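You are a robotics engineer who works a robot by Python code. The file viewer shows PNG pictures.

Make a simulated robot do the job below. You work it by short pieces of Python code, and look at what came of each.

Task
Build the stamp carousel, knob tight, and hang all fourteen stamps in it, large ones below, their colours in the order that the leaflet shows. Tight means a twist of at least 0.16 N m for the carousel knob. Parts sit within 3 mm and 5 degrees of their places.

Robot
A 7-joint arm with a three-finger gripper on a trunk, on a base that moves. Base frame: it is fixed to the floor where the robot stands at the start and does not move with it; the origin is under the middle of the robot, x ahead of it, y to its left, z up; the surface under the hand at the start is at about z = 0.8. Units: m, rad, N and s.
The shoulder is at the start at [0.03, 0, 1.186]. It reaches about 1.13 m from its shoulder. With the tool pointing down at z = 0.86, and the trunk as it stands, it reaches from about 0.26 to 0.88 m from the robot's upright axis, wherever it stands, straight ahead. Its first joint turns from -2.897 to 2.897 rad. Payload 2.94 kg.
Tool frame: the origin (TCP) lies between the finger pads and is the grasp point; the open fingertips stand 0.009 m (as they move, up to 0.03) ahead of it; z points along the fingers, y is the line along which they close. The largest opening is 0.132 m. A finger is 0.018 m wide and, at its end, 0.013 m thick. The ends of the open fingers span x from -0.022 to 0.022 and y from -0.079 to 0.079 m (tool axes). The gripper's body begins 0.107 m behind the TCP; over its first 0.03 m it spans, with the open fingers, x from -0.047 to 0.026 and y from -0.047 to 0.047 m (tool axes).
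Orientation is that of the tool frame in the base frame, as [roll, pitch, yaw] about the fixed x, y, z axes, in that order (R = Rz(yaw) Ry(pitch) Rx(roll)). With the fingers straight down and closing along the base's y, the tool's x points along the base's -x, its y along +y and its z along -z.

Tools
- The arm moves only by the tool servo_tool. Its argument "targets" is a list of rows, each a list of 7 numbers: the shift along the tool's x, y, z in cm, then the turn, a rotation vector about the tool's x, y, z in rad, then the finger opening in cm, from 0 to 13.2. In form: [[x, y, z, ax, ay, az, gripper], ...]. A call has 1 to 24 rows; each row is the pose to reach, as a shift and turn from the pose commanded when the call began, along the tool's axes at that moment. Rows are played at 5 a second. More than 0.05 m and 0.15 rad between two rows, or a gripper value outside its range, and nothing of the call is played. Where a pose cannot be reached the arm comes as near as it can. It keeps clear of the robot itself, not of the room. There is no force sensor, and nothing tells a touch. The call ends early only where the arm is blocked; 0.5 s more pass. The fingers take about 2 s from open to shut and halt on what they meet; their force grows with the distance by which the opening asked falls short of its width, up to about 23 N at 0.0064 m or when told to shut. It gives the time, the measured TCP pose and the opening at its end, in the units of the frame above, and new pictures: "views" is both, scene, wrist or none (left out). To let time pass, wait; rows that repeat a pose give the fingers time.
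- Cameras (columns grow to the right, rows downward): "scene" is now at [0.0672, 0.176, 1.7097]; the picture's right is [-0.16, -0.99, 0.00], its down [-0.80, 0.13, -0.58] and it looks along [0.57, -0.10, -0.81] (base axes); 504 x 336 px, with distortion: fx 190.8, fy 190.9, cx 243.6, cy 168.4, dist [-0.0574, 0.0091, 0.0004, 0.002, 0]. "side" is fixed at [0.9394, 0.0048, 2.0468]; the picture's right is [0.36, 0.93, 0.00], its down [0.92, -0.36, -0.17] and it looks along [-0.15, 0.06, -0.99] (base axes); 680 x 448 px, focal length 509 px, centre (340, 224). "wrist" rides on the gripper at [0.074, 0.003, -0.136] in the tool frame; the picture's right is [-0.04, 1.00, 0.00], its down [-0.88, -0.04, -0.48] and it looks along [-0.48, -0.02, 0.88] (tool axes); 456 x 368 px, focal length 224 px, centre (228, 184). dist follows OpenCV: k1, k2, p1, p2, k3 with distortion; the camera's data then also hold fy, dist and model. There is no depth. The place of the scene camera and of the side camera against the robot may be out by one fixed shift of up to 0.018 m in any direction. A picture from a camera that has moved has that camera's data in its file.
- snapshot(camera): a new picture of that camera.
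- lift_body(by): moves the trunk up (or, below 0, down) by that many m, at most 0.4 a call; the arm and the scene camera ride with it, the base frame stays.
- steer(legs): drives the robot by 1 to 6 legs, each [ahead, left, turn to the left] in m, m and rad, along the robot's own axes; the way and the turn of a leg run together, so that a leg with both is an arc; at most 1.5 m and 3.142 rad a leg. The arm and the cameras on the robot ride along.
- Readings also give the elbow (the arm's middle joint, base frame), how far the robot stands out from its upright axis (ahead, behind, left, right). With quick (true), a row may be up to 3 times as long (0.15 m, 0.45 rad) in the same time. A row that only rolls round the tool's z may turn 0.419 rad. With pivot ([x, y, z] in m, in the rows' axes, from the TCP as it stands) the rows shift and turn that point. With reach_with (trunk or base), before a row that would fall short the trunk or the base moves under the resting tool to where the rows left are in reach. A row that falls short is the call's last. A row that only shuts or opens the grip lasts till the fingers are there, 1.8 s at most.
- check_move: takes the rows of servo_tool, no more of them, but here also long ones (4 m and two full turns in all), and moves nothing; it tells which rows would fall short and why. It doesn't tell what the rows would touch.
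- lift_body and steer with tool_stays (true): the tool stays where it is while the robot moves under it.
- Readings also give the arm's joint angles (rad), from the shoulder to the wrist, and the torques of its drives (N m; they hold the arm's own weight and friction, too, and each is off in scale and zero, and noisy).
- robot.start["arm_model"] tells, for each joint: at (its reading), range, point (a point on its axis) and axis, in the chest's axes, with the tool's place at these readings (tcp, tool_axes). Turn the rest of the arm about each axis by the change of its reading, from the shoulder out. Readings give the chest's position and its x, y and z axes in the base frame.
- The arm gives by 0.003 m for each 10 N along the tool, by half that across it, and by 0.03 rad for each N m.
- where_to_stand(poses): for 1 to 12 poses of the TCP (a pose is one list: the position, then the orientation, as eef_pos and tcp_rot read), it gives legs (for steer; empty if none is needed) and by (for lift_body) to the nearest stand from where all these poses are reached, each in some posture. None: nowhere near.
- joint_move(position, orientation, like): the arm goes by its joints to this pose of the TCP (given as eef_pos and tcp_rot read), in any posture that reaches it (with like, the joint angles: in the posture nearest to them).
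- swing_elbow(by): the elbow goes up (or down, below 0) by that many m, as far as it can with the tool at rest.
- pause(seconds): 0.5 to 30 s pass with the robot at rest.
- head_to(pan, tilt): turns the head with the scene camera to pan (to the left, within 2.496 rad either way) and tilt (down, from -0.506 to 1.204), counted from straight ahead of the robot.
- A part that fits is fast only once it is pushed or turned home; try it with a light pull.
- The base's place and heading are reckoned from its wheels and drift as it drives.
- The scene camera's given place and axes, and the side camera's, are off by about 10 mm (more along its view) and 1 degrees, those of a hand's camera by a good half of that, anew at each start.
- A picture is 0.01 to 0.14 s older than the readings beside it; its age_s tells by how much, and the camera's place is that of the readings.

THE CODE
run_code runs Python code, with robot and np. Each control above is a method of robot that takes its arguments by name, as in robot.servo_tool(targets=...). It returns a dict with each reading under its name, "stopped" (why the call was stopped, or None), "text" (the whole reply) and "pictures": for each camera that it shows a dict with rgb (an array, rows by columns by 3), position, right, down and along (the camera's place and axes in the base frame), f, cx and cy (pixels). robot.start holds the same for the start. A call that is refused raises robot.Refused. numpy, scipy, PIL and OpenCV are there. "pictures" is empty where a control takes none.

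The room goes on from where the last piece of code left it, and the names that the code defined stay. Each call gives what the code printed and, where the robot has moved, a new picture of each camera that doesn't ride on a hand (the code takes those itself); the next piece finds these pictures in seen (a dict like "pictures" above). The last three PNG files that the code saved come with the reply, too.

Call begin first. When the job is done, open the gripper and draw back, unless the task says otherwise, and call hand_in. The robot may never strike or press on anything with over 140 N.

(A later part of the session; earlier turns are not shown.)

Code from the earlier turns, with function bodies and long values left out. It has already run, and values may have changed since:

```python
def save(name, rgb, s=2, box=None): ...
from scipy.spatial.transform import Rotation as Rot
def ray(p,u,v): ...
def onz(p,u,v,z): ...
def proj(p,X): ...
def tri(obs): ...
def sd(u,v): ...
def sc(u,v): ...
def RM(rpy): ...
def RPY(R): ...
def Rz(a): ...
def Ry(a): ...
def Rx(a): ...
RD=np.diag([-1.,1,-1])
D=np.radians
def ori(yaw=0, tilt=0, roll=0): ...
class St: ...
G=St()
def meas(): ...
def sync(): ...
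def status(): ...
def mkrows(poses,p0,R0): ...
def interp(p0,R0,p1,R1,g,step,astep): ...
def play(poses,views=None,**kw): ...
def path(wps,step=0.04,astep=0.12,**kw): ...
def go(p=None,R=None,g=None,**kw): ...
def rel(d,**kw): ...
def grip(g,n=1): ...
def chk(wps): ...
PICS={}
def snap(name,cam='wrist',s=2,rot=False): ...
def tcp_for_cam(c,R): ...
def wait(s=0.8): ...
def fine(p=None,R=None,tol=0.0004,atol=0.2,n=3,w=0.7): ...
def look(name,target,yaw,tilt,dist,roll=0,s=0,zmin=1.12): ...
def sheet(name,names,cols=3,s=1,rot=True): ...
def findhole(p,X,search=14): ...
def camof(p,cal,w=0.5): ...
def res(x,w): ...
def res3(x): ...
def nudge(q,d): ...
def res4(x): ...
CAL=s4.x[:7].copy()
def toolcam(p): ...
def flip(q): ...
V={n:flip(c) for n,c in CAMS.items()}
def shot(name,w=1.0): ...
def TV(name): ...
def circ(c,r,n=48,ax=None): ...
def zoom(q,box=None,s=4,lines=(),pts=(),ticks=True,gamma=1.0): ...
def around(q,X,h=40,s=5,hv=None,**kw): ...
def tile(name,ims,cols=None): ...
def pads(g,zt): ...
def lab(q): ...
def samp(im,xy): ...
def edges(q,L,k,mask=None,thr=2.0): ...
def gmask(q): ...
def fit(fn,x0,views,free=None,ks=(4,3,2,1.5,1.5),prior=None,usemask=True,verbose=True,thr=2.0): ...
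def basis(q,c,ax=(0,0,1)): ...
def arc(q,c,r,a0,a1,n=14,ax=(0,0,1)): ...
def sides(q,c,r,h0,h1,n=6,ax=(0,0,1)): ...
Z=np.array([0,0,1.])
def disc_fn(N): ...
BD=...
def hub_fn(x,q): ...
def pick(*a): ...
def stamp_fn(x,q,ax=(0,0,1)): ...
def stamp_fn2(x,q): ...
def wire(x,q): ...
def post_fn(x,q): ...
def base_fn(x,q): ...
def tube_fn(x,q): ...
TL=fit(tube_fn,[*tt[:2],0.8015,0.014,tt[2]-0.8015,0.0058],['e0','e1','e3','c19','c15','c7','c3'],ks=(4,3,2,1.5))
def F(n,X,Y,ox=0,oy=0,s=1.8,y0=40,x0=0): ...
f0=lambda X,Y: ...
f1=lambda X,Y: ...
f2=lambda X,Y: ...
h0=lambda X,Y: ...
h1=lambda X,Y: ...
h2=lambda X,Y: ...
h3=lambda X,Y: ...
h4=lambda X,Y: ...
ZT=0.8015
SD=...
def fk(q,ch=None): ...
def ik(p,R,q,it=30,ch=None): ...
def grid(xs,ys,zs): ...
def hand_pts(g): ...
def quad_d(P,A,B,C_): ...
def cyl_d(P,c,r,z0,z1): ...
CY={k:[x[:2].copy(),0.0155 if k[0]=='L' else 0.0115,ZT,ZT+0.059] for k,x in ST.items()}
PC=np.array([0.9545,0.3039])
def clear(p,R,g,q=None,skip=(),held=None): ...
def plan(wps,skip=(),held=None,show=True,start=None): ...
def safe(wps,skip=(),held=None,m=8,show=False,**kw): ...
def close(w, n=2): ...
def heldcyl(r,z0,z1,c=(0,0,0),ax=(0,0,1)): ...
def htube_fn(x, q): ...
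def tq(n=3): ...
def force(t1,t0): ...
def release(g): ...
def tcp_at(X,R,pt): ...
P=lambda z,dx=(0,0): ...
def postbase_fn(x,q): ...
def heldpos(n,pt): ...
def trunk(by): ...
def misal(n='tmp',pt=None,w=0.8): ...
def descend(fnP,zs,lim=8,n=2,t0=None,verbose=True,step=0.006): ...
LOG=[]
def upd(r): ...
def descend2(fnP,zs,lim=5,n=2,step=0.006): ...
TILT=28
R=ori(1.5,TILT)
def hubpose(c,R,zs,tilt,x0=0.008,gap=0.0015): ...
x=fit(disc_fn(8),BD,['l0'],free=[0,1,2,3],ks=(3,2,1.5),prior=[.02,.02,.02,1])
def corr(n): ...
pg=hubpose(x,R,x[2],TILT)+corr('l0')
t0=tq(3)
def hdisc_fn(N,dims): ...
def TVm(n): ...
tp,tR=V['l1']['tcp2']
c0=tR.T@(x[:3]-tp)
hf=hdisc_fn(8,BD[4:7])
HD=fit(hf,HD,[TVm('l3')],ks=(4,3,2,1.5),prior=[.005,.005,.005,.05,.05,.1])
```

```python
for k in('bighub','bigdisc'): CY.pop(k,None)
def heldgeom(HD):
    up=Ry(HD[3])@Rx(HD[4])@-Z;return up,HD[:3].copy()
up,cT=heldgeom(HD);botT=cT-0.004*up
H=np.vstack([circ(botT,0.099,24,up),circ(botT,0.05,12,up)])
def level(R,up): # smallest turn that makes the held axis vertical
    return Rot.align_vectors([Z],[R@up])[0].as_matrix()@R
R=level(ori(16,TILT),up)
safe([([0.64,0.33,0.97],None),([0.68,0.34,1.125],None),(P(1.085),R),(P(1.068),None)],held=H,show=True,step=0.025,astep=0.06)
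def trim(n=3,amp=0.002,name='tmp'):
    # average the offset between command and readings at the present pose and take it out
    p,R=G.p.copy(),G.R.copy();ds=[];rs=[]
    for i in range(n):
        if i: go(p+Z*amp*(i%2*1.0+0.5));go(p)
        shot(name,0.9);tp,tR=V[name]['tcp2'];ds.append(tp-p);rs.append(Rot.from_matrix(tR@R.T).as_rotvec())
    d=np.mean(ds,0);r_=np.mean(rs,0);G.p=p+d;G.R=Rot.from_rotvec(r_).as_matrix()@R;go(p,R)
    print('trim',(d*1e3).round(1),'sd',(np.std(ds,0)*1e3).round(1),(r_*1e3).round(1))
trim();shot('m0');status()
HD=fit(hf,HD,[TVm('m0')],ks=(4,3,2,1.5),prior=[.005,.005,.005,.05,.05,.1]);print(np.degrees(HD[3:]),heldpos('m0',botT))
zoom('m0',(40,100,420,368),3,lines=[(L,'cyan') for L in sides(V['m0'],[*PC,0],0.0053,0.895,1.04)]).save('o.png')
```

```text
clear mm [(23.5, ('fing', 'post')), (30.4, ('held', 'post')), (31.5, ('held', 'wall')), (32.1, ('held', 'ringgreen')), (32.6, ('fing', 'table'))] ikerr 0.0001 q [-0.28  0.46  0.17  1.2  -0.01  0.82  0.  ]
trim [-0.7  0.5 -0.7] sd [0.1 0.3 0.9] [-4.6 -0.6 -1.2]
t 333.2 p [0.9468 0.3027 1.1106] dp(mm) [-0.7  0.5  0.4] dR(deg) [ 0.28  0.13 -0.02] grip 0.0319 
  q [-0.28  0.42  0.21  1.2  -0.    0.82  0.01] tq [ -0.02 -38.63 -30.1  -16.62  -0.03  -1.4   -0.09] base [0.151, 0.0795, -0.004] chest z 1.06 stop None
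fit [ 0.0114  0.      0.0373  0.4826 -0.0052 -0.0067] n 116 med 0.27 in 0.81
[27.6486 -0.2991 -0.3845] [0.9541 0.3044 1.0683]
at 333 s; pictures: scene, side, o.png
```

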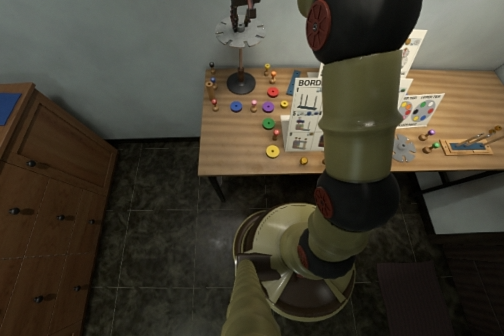

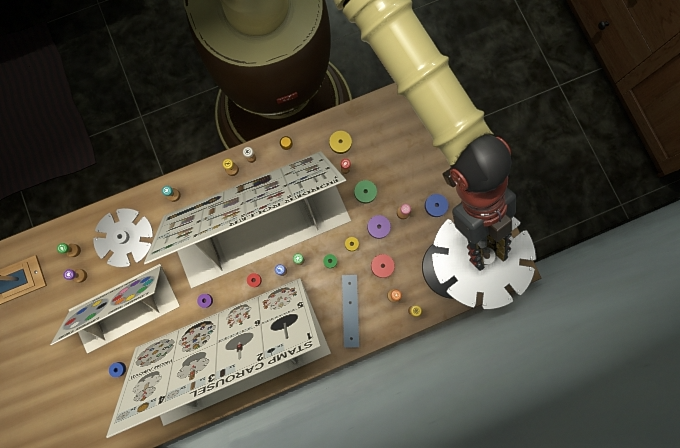

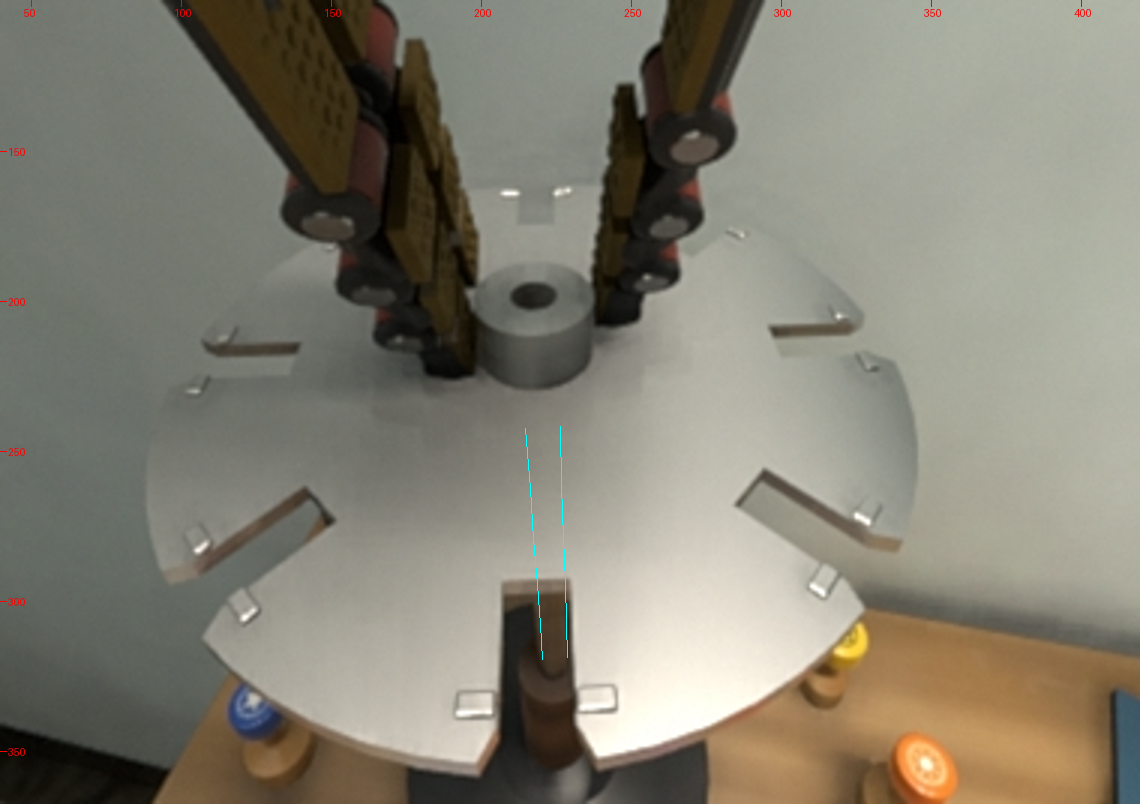

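```python
ok=descend(P,[1.058,1.052,1.049,1.045,1.041,1.037,1.032,1.022],lim=5)
shot('m1',0)
print(np.degrees(fit(hf,HD,[TVm('m1')],ks=(4,3,2,1.5),prior=[.005,.005,.005,.05,.05,.1])[3:]))
zoom('m1',(150,130,290,270),5).save('o.png')
```

```text
1.058 F [-0.   0.   0.3] dp [0.9 1.2 0.1] q6 0.801
1.052 F [0.1 0.1 0.1] dp [-0.6  0.5  0. ] q6 0.785
1.049 F [ 0.1  0.2 -0. ] dp [ 0.4  0.6 -0.2] q6 0.78
1.045 F [ 0.1 -0.1  0.1] dp [-0.5  0.3 -0.2] q6 0.773
1.041 F [0.1 0.  0.2] dp [-0.2  0.2 -0.7] q6 0.764
1.037 F [1.4 1.5 1.4] dp [-0.5  0.4 -1.6] q6 0.75
1.032 F [ 1.3 -0.2 -0.4] dp [-0.5  0.4  0.1] q6 0.745
1.022 F [ 3.3 -0.1  0.4] dp [ 0.2  1.1 -0.9] q6 0.723
fit [ 0.0109 -0.      0.0377  0.4199 -0.0045 -0.0057] n 116 med 0.3 in 0.84
[24.0595 -0.2604 -0.324 ]
at 349 s; pictures: scene, side, o.png
```

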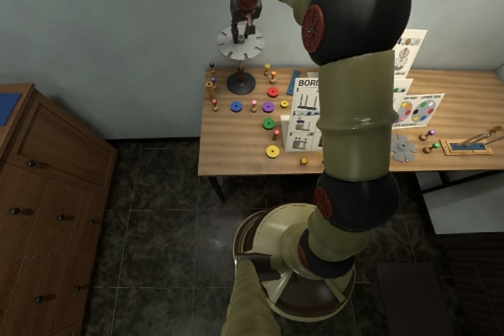

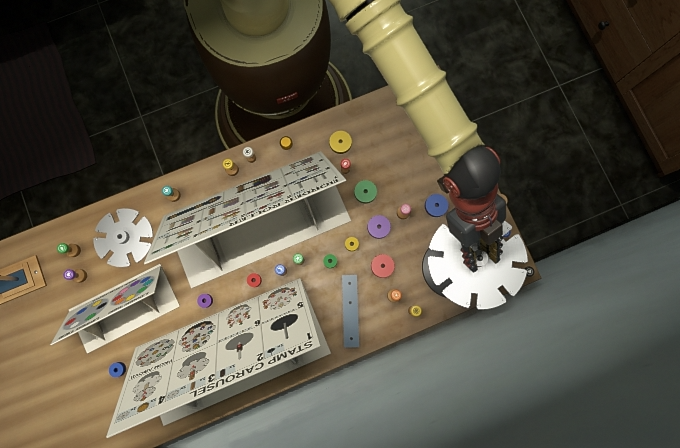

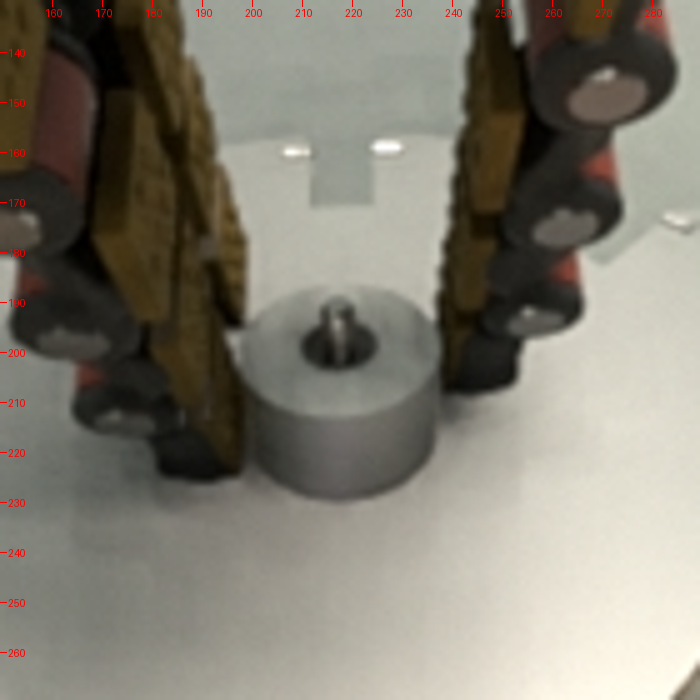

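```python
tfree=np.mean([l[2] for l in LOG if 333<l[0]<338],0)
def comply(fnP,zs,t0,dx=(0,0),gain=0.00018,lim=6,step=0.005,zlim=None,cb=None):
    dx=np.array(dx,float)
    for z in zs:
        go(fnP(z,dx),step=step);f=force(tq(2),t0)
        print(round(z,4),'F',f.round(1),'dx',(dx*1e3).round(1),'dp',((meas()[0]-G.p)*1e3).round(1),cb() if cb else '')
        if np.linalg.norm(f)>lim or (zlim and f[2]>zlim): print('force limit');return dx,z,False
        dx=dx+np.clip(gain*np.sign(f[:2])*np.maximum(np.abs(f[:2])-0.7,0),-0.0006,0.0006)
    return dx,z,True
def disctilt():
    global HD
    shot('tmp',0);HD=fit(hf,HD,[TVm('tmp')],ks=(5,3,2,1.5),prior=[.005,.005,.005,.1,.1,.1],verbose=False);return np.degrees(HD[3:]).round(1)
dx,z,ok=comply(P,[1.022,1.015,1.005,0.99,0.975,0.96,0.945],tfree,dx=(0.0008,0),cb=disctilt)
shot('m2',0);zoom('m2',(60,40,400,368),2.5).save('o.png')
```

```text
1.022 F [-0.4 -0.6 -0. ] dx [0.8 0. ] dp [-0.5  1.1 -1.2] [24.1 -0.2 -0.3]
1.015 F [2.  0.9 0.3] dx [0.8 0. ] dp [-0.4  0.1 -0.7] [25.4 -0.2 -0.3]
1.005 F [ 2.6 -0.3  0.3] dx [1. 0.] dp [-0.9  0.9  0.1] [25.7 -0.2 -0.4]
0.99 F [ 2.1  0.5 -0.6] dx [1.4 0. ] dp [-0.6  0.5  0.4] [26.  -0.2 -0.4]
0.975 F [-0.7 -0.7 -0.2] dx [1.6 0. ] dp [-0.7  0.5  0.5] [26.1 -0.2 -0.4]
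0.96 F [-1.   0.4 -0.7] dx [1.6 0. ] dp [-1.4  0.3  1.1] [26.8 -0.2 -0.2]
0.945 F [-0.7  0.3  0.1] dx [1.6 0. ] dp [ 0.6 -0.  -0.4] [27.6 -0.2 -0.3]
at 362 s; pictures: scene, side, o.png
```

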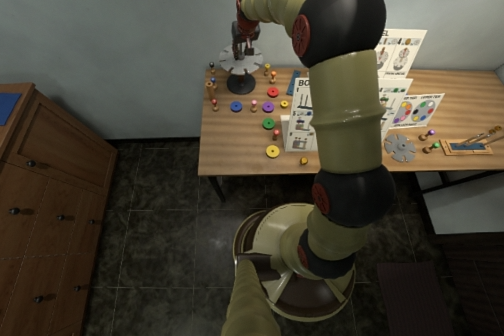

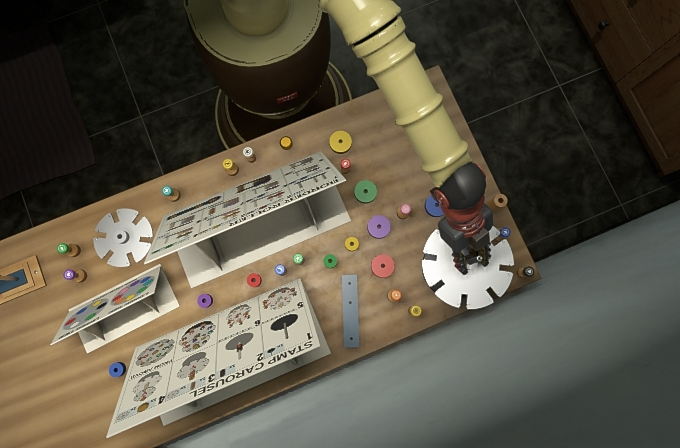

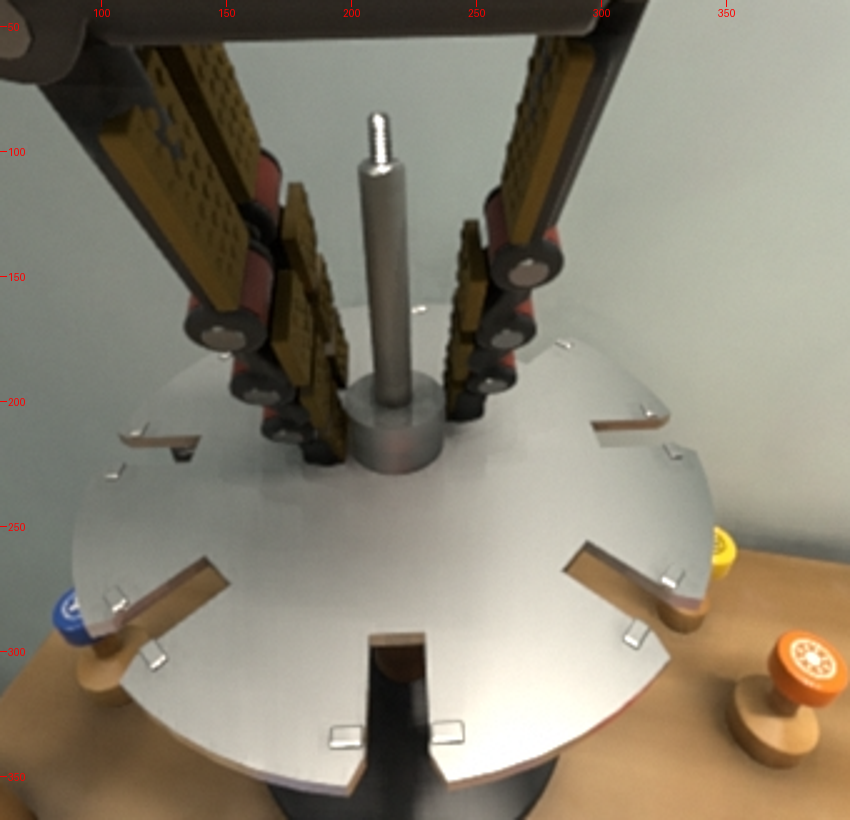

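```python
dx,z,ok=comply(P,[0.93,0.915,0.903,0.898,0.896,0.8945,0.893,0.8915,0.89,0.8885],tfree,dx=dx,cb=disctilt,zlim=3.5,lim=8)
shot('m3',0);print(heldpos('m3',botT));zoom('m3',(60,40,400,368),2.5).save('o.png')
```

```text
0.93 F [ 1.7 -0.6 -0.1] dx [1.6 0. ] dp [-0.6  1.7  0.6] [27.6 -0.2 -0.4]
0.915 F [-0.  -0.7 -0.9] dx [1.8 0. ] dp [-0.1  0.7 -1.4] [27.7 -0.3 -0.3]
0.903 F [-0.7  0.7  0.4] dx [1.8 0. ] dp [-0.3  0.8 -0.8] [27.7 -0.2 -0.3]
0.898 F [-0.   0.7 -0.8] dx [1.7 0. ] dp [-0.7 -0.7 -1.8] [27.7 -0.2 -0.3]
0.896 F [-3.2  0.6  1. ] dx [1.7 0. ] dp [-1.2  0.4  0.2] [27.5 -0.2 -0.3]
0.8945 F [-0.4  1.  -1. ] dx [1.3 0. ] dp [-0.7  1.5  0.4] [27.7 -0.2 -0.3]
0.893 F [-0.5  0.4  0.4] dx [1.3 0.1] dp [-0.  -0.3  2.2] [27.7 -0.3 -0.3]
0.8915 F [-0.5  0.2  2.2] dx [1.3 0.1] dp [0.9 0.2 1. ] [27.7 -0.3 -0.3]
0.89 F [-0.4  0.2  6.6] dx [1.3 0.1] dp [0.9 0.2 2.5] [27.7 -0.2 -0.3]
force limit
[0.9566 0.3042 0.8922]
at 378 s; pictures: scene, side, o.png
```

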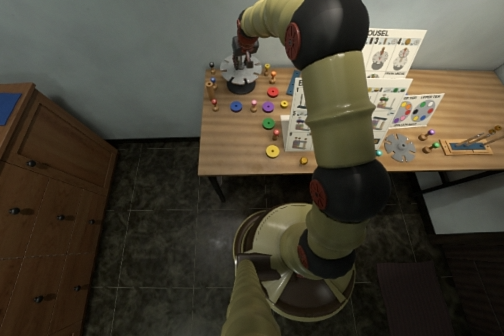

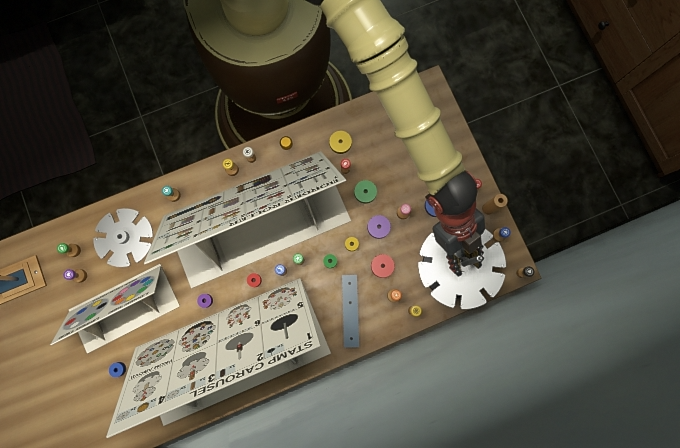

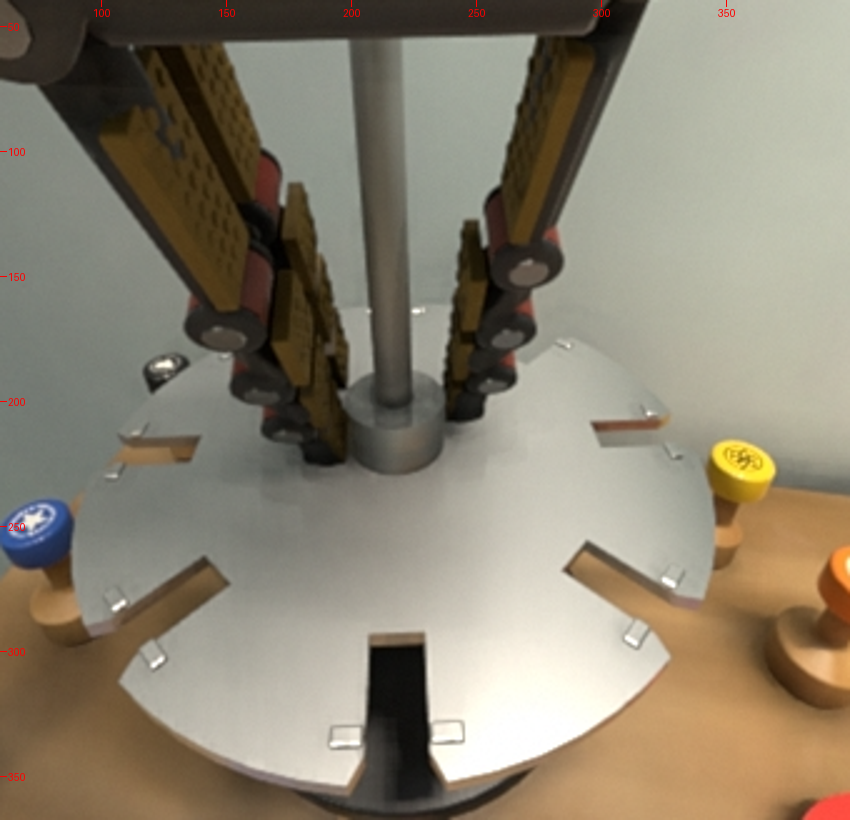

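```python
go(P(0.892,dx));release(5.5)
go(G.p-0.06*G.R[:,2]+[-0.02,-0.006,0],step=0.02);shot('n0')
LD=fit(disc_fn(8),[*PC,0.8965,D(16),*BD[4:]],['n0'],free=[0,1,2,3],ks=(4,3,2,1.5),prior=[.02,.02,.02,1]);print(np.degrees(LD[3]))
CY['lowdisc']=[PC,0.0985,0.8925,0.899];CY['lowhub']=[PC,0.016,0.89,0.916]
R=ori(20,30)
X=np.array([TL[0],TL[1],ZT+0.07]);pg=tcp_at(X,R,[0,0,0.005])
safe([(G.p+[-0.04,0,0.03],None),(pg+[-0.02,0,0.10],R,5.2),(pg-0.035*R[:,2]+Z*0.03,R)],show=True)
shot('n1');status()
x=fit(tube_fn,TL,['n1'],free=[0,1],ks=(4,3,2,1.5))
X[:2]=x[:2];pg=tcp_at(X,R,[0,0,0.005])+corr('n1')
safe([(pg,R)],skip=['light'],show=True,step=0.015);shot('n2');status()
x=fit(tube_fn,x,['n2'],free=[0,1],ks=(4,3,2,1.5));tp,tR=V['n2']['tcp2'];print('in tool',tR.T@(np.array([*x[:2],X[2]])-tp))
tile('o.png',[zoom('n0',(60,40,400,368),2.2),zoom('n2',(120,100,330,340),3,lines=[(L,'cyan') for L in tube_fn(x,V['n2'])])])
```

```text
fit [0.9554 0.3042 0.8957 0.2737 0.0985 0.0679 0.0062] n 115 med 0.16 in 0.98
15.68290347689495
clear mm [(14.7, ('fing', 'light')), (38.1, ('fing', 'post')), (40.1, ('fing', 'lowdisc')), (50.1, ('fing', 'Lred')), (66.6, ('fing', 'lowhub'))] ikerr 0.0002 q [-0.53  0.34  0.45  1.46 -0.24  0.38  0.39]
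t 385.1 p [0.831  0.4392 0.9384] dp(mm) [-1.5  3.5  2.3] dR(deg) [0.24 0.   0.1 ] grip 0.0522 
  q [-0.53  0.32  0.46  1.47 -0.24  0.37  0.38] tq [  0.08 -32.91 -26.53 -12.31  -0.23  -0.99  -0.14] base [0.151, 0.0795, -0.004] chest z 1.059 stop None
fit [0.8508 0.4435 0.8005 0.0147 0.1    0.0058] n 44 med 0.15 in 0.98
clear mm [(28.0, ('fing', 'lowdisc')), (28.5, ('fing', 'Lblue')), (28.6, ('fing', 'Lred')), (36.1, ('fing', 'table'))] ikerr 0.0002 q [-0.52  0.44  0.49  1.41 -0.28  0.3   0.42]
t 387.5 p [0.8493 0.4403 0.8748] dp(mm) [-0.8  0.8  0.9] dR(deg) [0.24 0.   0.1 ] grip 0.0522 
  q [-0.52  0.42  0.49  1.42 -0.28  0.3   0.41] tq [  0.17 -35.13 -26.6  -12.07  -0.22  -0.92  -0.05] base [0.151, 0.0795, -0.004] chest z 1.059 stop None
fit [0.8475 0.4423 0.8005 0.0147 0.1    0.0058] n 43 med 0.18 in 0.86
in tool [0.0027 0.0019 0.0026]
at 387 s; pictures: scene, side, o.png
```

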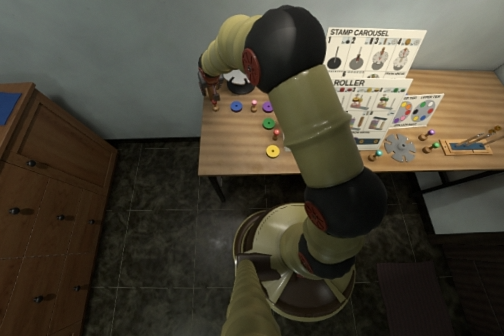

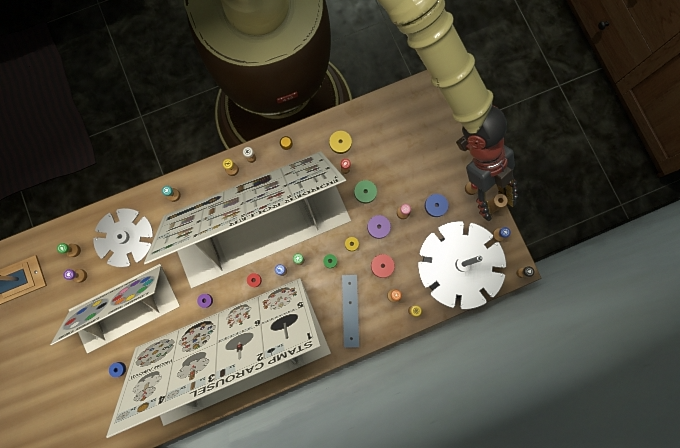

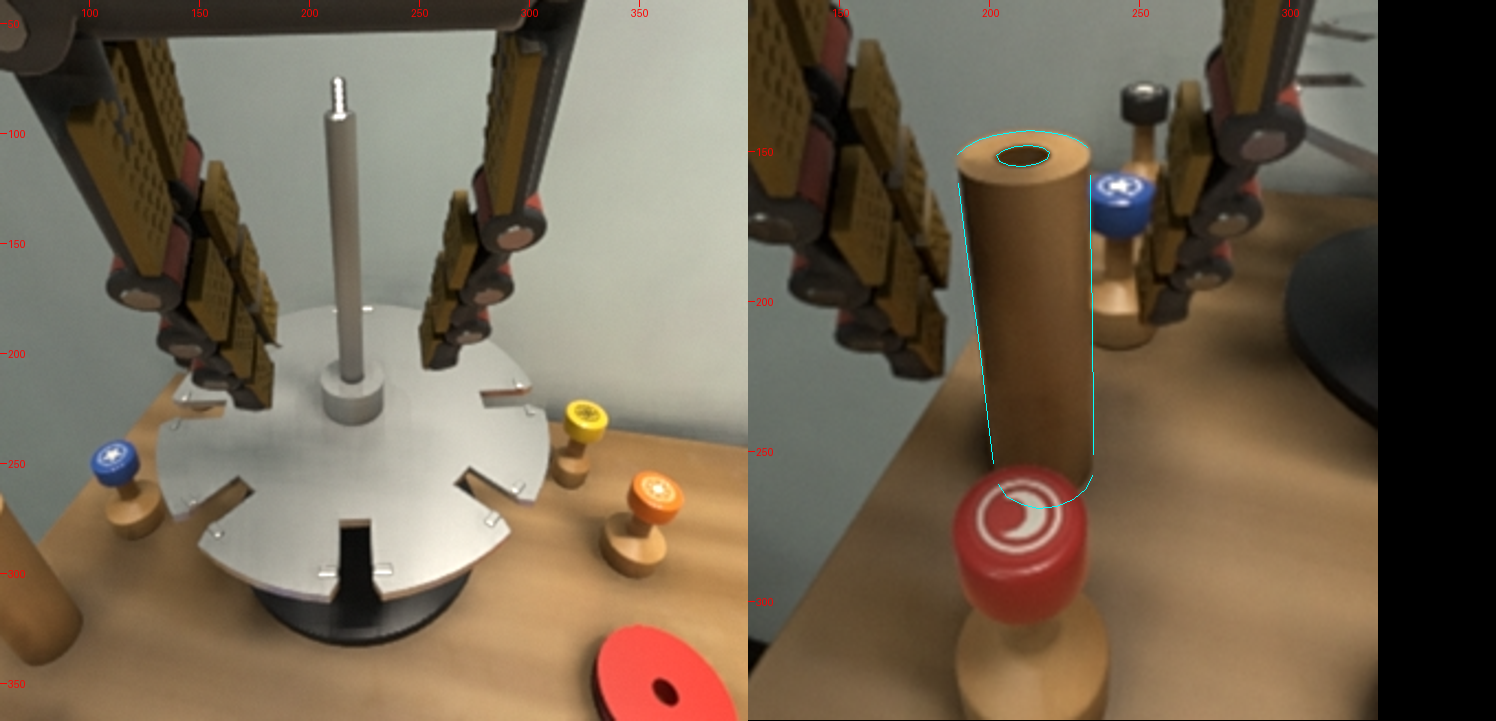

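```python
def settle(n=2,w=0.6): play([(G.p,G.R,G.g)]*n);wait(w)
def shot(name,w=0.6):
    if w: settle(3,w)
    p=snap(name,s=0);p['cmd']=(G.p.copy(),G.R.copy());p['gw']=G.last['grip_width'];V[name]=flip(camof(p,CAL,0.45));return V[name]
rel(G.R@[0,0.0019,0]);shot('n3');status()
print(close(2.85));shot('n4',0)
rel([0,0,0.075],step=0.012);shot('n5');status()
tp,tR=V['n3']['tcp2'];top=tR.T@(np.array([TL[0],TL[1],0.901])-tp);print(top,tR.T@Z)
for n in('n4','n5'):
    HX=fit(htube_fn,[*top,D(30),0,0.0147,0.1,0.0057],[TV(n)],free=[0,1,2,3,4],usemask=False,ks=(3,2,1.5),prior=[.003,.003,.003,.02,.02]);print(np.degrees(HX[3:5]))
tile('o.png',[zoom(TV(n),(150,120,300,290),4,lines=[(L,'cyan') for L in htube_fn(HX,TV(n))]) for n in('n4','n5')])
```

```text
t 389.2 p [0.8486 0.4426 0.8764] dp(mm) [-0.9  1.3  2.5] dR(deg) [ 0.31 -0.03  0.25] grip 0.0522 
  q [-0.52  0.42  0.5   1.41 -0.28  0.3   0.42] tq [  0.24 -35.17 -26.7  -11.81  -0.2   -0.99  -0.11] base [0.151, 0.0795, -0.004] chest z 1.059 stop None
0.0277
t 395.1 p [0.8494 0.4425 0.9529] dp(mm) [-0.1  1.2  4. ] dR(deg) [0.1  0.25 0.25] grip 0.0277 
  q [-0.52  0.36  0.43  1.42 -0.2   0.43  0.33] tq [  0.25 -34.07 -27.01 -13.19  -0.21  -1.04  -0.13] base [0.151, 0.0795, -0.004] chest z 1.059 stop None
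[-0.0144 -0.0003 -0.0201] [-0.5017  0.0042 -0.865 ]
fit [-0.0129  0.0005 -0.0213  0.4925  0.012   0.0147  0.1     0.0057] n 48 med 0.14 in 0.96
[28.22    0.6879]
fit [-0.0124  0.0004 -0.022   0.4936  0.0123  0.0147  0.1     0.0057] n 50 med 0.11 in 0.96
[28.281   0.7069]
at 395 s; pictures: scene, side, o.png
```

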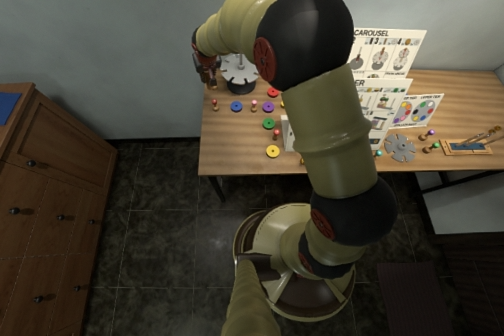

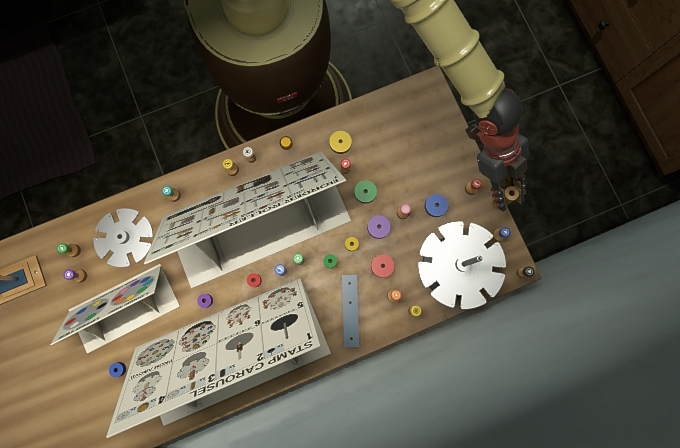

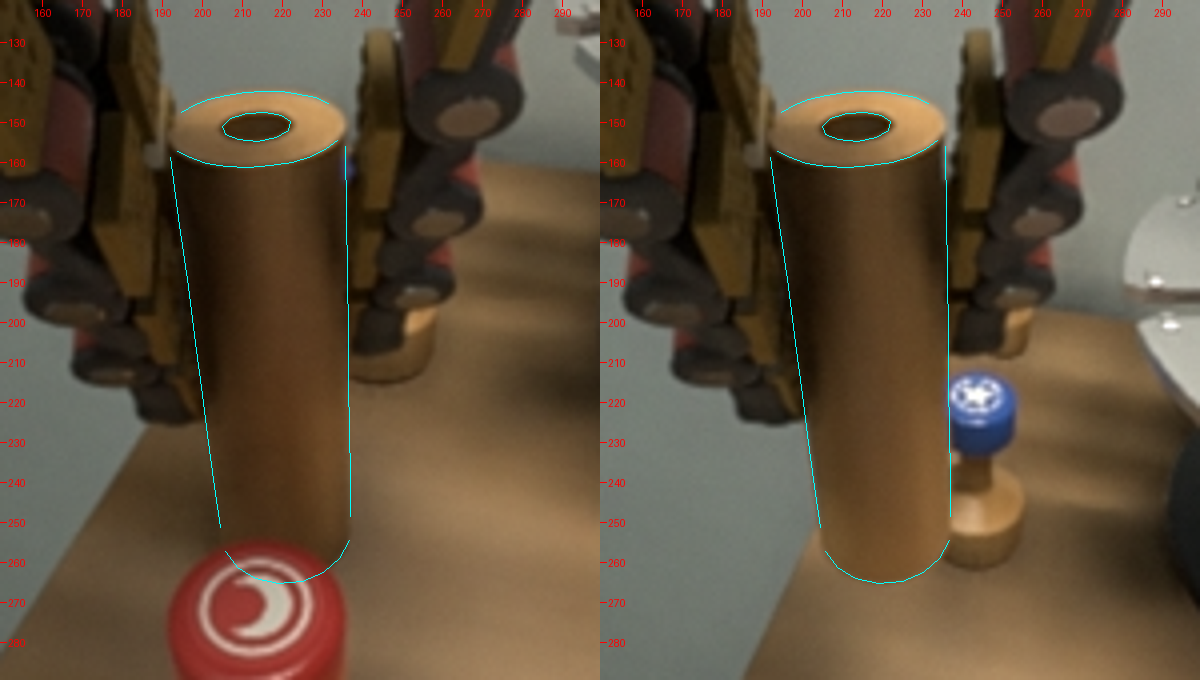

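```python
del CY['light']
up=Ry(D(29.6))@Rx(0.007)@-Z;botT=np.array([0.0356,-0.0007,0.0663]);H=heldcyl(0.0147,0,0.1,botT,up)
R=level(ori(16,30),up)
safe([([0.85,0.43,1.17],None),(P(1.09),R),(P(1.068),None)],held=H,show=True,step=0.03)
trim(2)
es=[misal('o0')[0]];go(P(1.064));es.append(misal('o1')[0]);print(np.array(es)*1e3)
x=fit(postbase_fn,[*PC,0],['o0','o1'],free=[0,1],ks=(3,2,1.5))
zoom('o1',(150,130,290,368),3.5,lines=[(L,'cyan') for L in postbase_fn(x,V['o1'])]).save('o.png')
```

```text
clear mm [(16.8, ('held', 'post')), (44.0, ('held', 'Lred')), (49.2, ('held', 'Lblue')), (53.7, ('fing', 'post')), (57.9, ('held', 'lowdisc'))] ikerr 0.0002 q [-0.27  0.42  0.21  1.15  0.01  0.85 -0.01]
trim [ 0.8 -0.6  0.5] sd [0.1 0.3 0.2] [5.1 1.4 5.2]
[[4.5831 1.5488]
 [3.5787 0.9773]]
fit [0.949  0.3027 0.    ] n 61 med 0.17 in 0.87
at 407 s; pictures: scene, side, o.png
```

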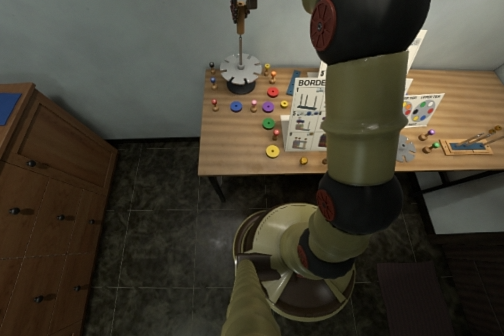

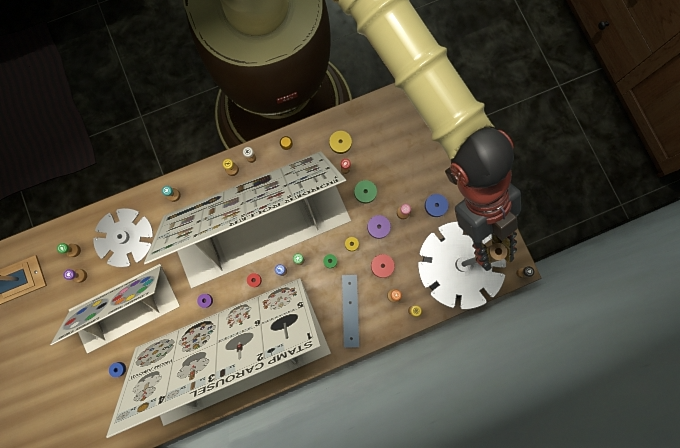

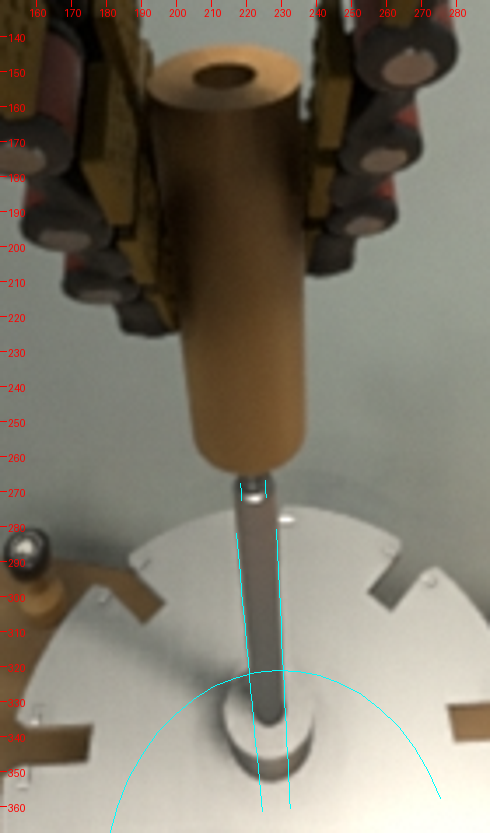

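```python
d8=disc_fn(8)
def lowpost_fn(x,q): return d8(x,q)+sides(q,[x[0],x[1],0],0.0056,0.925,1.03,16)
for n in('o0','o1'):
    x=fit(lowpost_fn,LD,[n],free=[0,1,3],ks=(3,2,1.5),prior=[.02,.02,1]);print((heldpos(n,botT)[:2]-x[:2])*1e3,(heldpos(n,botT)[:2]-PC)*1e3)
e=heldpos('o1',botT)[:2]-x[:2]
tfree=tq(3)
dx,z,ok=comply(P,[1.058,1.05,1.045,1.041,1.037,1.03,1.015,1.0,0.98,0.96,0.94,0.925,0.919,0.917,0.9155,0.914,0.9125,0.911,0.9095],tfree,dx=-np.clip(e,-.0015,.0015)*0.7,zlim=4,lim=8)
shot('o2',0);print(heldpos('o2',botT));zoom('o2',(100,60,340,330),3).save('o.png')
```

```text
fit [0.9554 0.3049 0.8957 0.2734 0.0985 0.0679 0.0062] n 123 med 0.15 in 0.94
[-1.5496 -0.5264] [-0.6599  0.494 ]
fit [0.9562 0.305  0.8957 0.2732 0.0985 0.0679 0.0062] n 123 med 0.17 in 0.94
[-2.3264 -0.9563] [-0.6176  0.1373]
1.058 F [ 0.3 -0.  -0.1] dx [1.  0.7] dp [-1.1 -0.7  0.4] 
1.05 F [ 0.1  0.2 -0. ] dx [1.  0.7] dp [0.7 1.  0.3] 
1.045 F [ 0.4 -0.1 -0.1] dx [1.  0.7] dp [-0.2  1.1 -0.1] 
1.041 F [ 0.2 -0.1  2.9] dx [1.  0.7] dp [1.3 0.2 0.4] 
1.037 F [0.5 1.  8.9] dx [1.  0.7] dp [1.6 0.1 4.1] 
force limit
[0.9574 0.3052 1.0415]
at 417 s; pictures: scene, side, o.png
```

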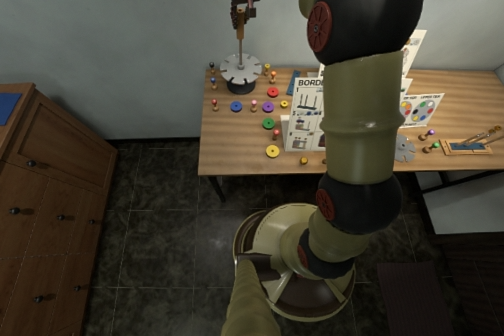

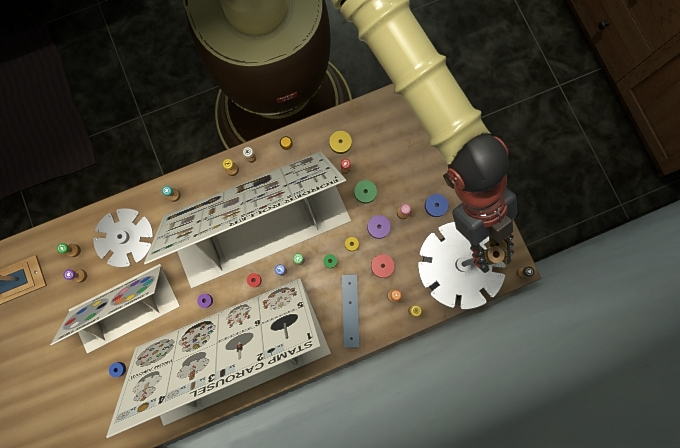

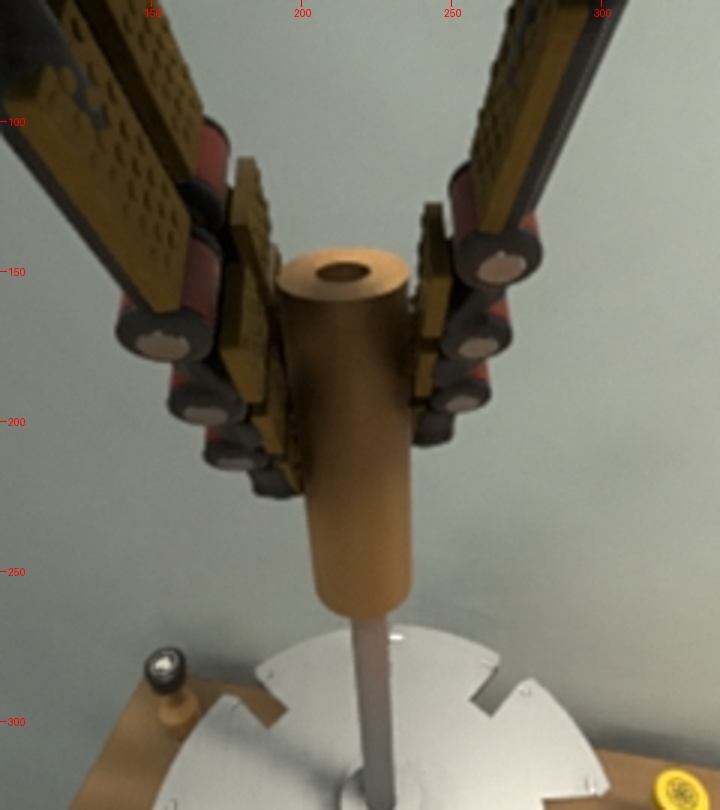

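```python
go(P(1.046,dx),step=0.004);print(force(tq(2),tfree))
shot('o3',0);HX2=fit(htube_fn,HX,[TV('o3')],free=[0,1,2,3,4],usemask=False,ks=(3,2,1.5),prior=[.003,.003,.003,.02,.02]);print(HX,np.degrees(HX2[3:5]))
def feel(fnP,z,c,e,t0,thr=1.2,stp=0.0006,mx=0.006):
    e=np.array(e,float);o=[]
    for sg in(1,-1):
        for s_ in np.arange(stp*2,mx,stp):
            go(fnP(z,c+sg*s_*e));f=force(tq(1),t0)[:2]@e
            if -sg*f>thr: break
        o.append(sg*(s_-abs(f)/6000));print('side',sg,round(s_*1e3,1),round(f,1))
        go(fnP(z,c))
    return c+e*np.mean(o),o
c=np.array([0.,0.])
c,o=feel(P,1.046,c,[1,0],tfree);print(c*1e3,np.array(o)*1e3)
c,o=feel(P,1.046,c,[0,1],tfree);print(c*1e3,np.array(o)*1e3)
```

```text
[ 0.2363 -0.0926 -0.0734]
fit [-0.0135  0.0003 -0.0214  0.5155  0.008   0.0147  0.1     0.0057] n 52 med 0.18 in 1.0
[-0.0124  0.0004 -0.022   0.4936  0.0123  0.0147  0.1     0.0057] [29.5381  0.4566]
side 1 6.0 -1.1
side -1 2.4 1.8
[1.8554 0.    ] [ 5.8168 -2.106 ]
side 1 5.4 -3.0
side -1 4.2 1.8
[1.8554 0.5019] [ 4.905  -3.9011]
at 446 s; pictures: scene, side
```

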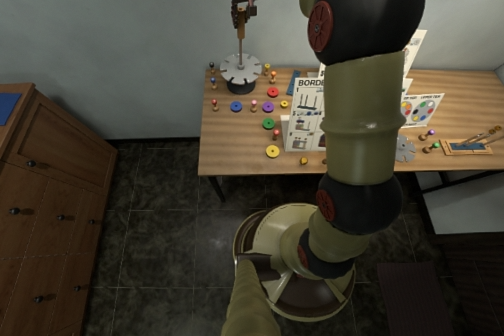

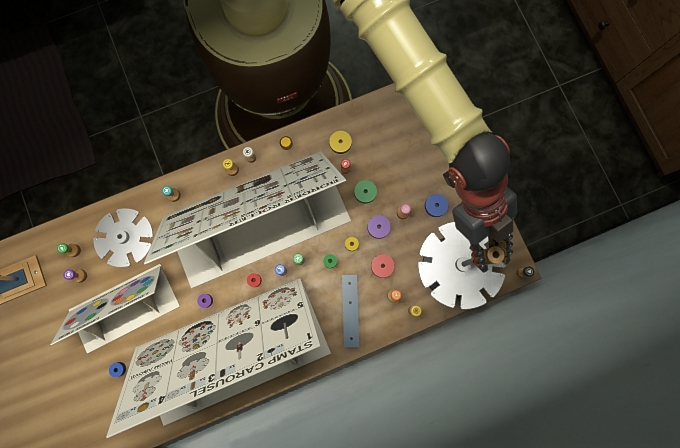

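```python
go(P(1.046,c));shot('o4');HX3=fit(htube_fn,HX2,[TV('o4')],free=[0,1,2,3,4],usemask=False,ks=(3,2,1.5),prior=[.003,.003,.003,.02,.02])
bb=lambda h:h[:3]-(Ry(h[3])@Rx(h[4])@-Z)*0.1
print(bb(HX),bb(HX2),bb(HX3))
dx,z,ok=comply(P,[1.042,1.040,1.038,1.035,1.03,1.015,1.0,0.98,0.96,0.94,0.925,0.919,0.917,0.9155,0.914,0.9125,0.911,0.9095],tfree,dx=c,zlim=4,lim=8)
shot('o2',0);print(heldpos('o2',botT));zoom('o2',(100,60,340,330),3).save('o.png')
```

```text
fit [-0.0149  0.0002 -0.0207  0.5448  0.0045  0.0147  0.1     0.0057] n 53 med 0.1 in 1.0
[ 0.035  -0.0008  0.066 ] [ 0.0358 -0.0005  0.0656] [ 0.0369 -0.0003  0.0648]
1.042 F [ 0.4 -0.  -0.2] dx [1.9 0.5] dp [-0.7  1.3  0.4] 
1.04 F [ 2.  -0.2 -0.8] dx [1.9 0.5] dp [-1.1  1.3 -1. ] 
1.038 F [0.3 0.  0. ] dx [2.1 0.5] dp [-2.2 -0.1 -0.6] 
1.035 F [ 0.   0.1 -0.1] dx [2.1 0.5] dp [-0.9  0.4 -1.3] 
1.03 F [1.3 2.2 0.6] dx [2.1 0.5] dp [-0.7  0.4 -0. ] 
1.015 F [-1.   0.  -0.1] dx [2.2 0.8] dp [-0.   0.7 -0.8] 
1.0 F [-4.4 -0.7  3.5] dx [2.2 0.8] dp [-3.1 -0.1  2.1] 
0.98 F [-1.2 -0.7  0.5] dx [1.6 0.8] dp [-1.5  0.2  1.2] 
0.96 F [-0.7 -2.5  0.1] dx [1.5 0.8] dp [-1.4  0.3  0.9] 
0.94 F [-0.2  0.4 -0.8] dx [1.5 0.4] dp [-0.2  0.5  1.7] 
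0.925 F [ 0.2  0.1 -1.2] dx [1.5 0.4] dp [-0.9  0.9  0.3] 
0.919 F [ 0.2  0.5 -0.8] dx [1.5 0.4] dp [-0.4 -0.1  0.3] 
0.917 F [ 0.4  0.4 -0.9] dx [1.5 0.4] dp [-1.5  0.3  0.3] 
0.9155 F [-0.5 -2.5  2.2] dx [1.5 0.4] dp [-1.1  1.4 -0.3] 
0.914 F [ 1.5 -0.8  3.8] dx [1.5 0.1] dp [-1.5  1.8  1.2] 
0.9125 F [-0.6 -1.3  6.8] dx [1.6 0.1] dp [-1.3  1.7  2.7] 
force limit
[0.9548 0.3049 0.9162]
at 477 s; pictures: scene, side, o.png
```

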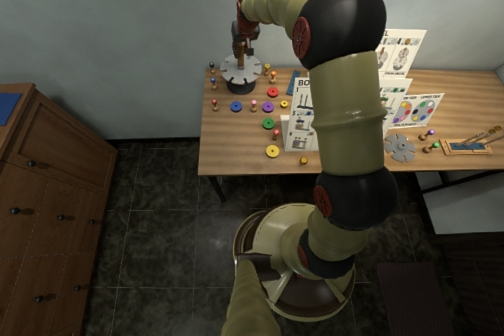

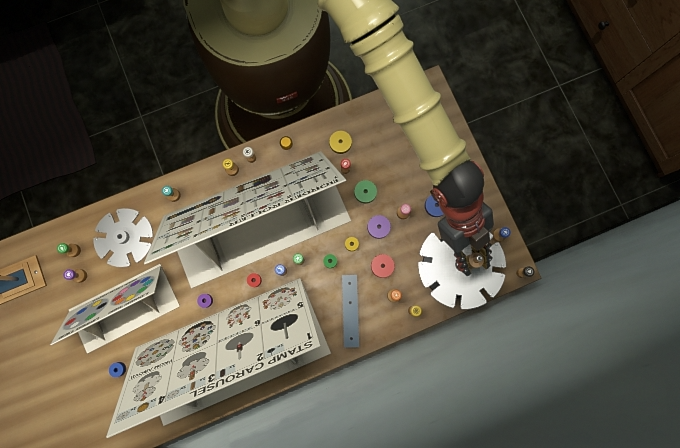

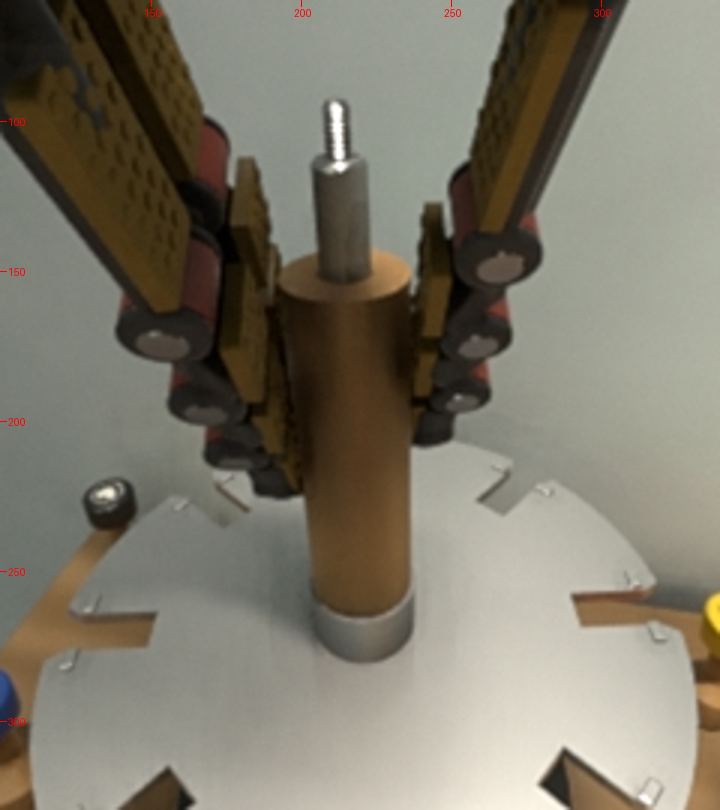

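```python
go(P(0.9155,dx));release(5.5)
go(G.p-0.06*G.R[:,2]+[-0.01,-0.003,0.03],step=0.02);shot('p0')
CY['light']=[PC,0.0147,0.916,1.016]
x=fit(lowpost_fn,LD,['p0'],free=[0,1,2,3],ks=(3,2,1.5),prior=[.02,.02,.02,1]);print(np.degrees(x[3]))
safe([([0.85,0.28,1.16],ori(16,0))],show=True)
trunk(0.13);trim(1)
R=ori(-56.9,0)
safe([([0.58,0.0,1.18],ori(-20,0)),([0.58,-0.42,1.16],R),([*SD[:2],0.92],R)],show=True)
shot('p1');status()
d6=disc_fn(6);x=fit(d6,SD,['p1'],free=[0,1,2,3],ks=(3,2,1.5),prior=[.02,.02,.02,1])
tile('o.png',[zoom('p0',(100,60,340,330),2.7),zoom('p1',(100,100,340,330),3,lines=[(L,'cyan') for L in d6(x,V['p1'])])])
```

```text
fit [0.9557 0.3065 0.8954 0.2745 0.0985 0.0679 0.0062] n 143 med 0.15 in 0.97
15.72924582858482
clear mm [(29.9, ('fing', 'post')), (51.5, ('fing', 'light')), (140.2, ('fing', 'lowhub')), (146.3, ('fing', 'wall')), (171.6, ('body', 'wall'))] ikerr 0.0 q [-0.29  0.54  0.1   0.98  0.    1.52  0.01]
t 487.6 p [0.8492 0.2809 1.16  ] dp(mm) [-0.8  0.9  0. ] dR(deg) [0.07 0.08 0.02] grip 0.0547 
  q [-0.29  0.51  0.19  1.19  0.    1.24  0.01] tq [  0.2  -35.97 -26.48 -13.11   0.02   0.16  -0.16] base [0.151, 0.0795, -0.004] chest z 1.1846 stop None
trim [-0.3  0.2 -0.2] sd [0. 0. 0.] [0.6 0.6 0.1]
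clear mm [(63.6, ('fing', 'BR')), (68.1, ('fing', 'smallhub')), (83.2, ('fing', 'Lgreen')), (86.1, ('fing', 'smalldisc')), (108.6, ('fing', 'card'))] ikerr 0.0002 q [0.88 0.6  0.41 1.36 0.   0.77 0.11]
t 498.8 p [ 0.5962 -0.4225  0.9199] dp(mm) [-4.2 -0.3 -0.1] dR(deg) [ 0.27 -0.   -0.43] grip 0.0547 
  q [0.88 0.57 0.44 1.36 0.   0.76 0.11] tq [ -0.05 -36.25 -25.48 -10.57   0.04   0.08  -0.13] base [0.151, 0.0795, -0.004] chest z 1.1887 stop None
fit [ 0.601  -0.4218  0.8048  0.0536  0.0725  0.042   0.006 ] n 94 med 0.15 in 0.97
at 499 s; pictures: scene, side, o.png
```

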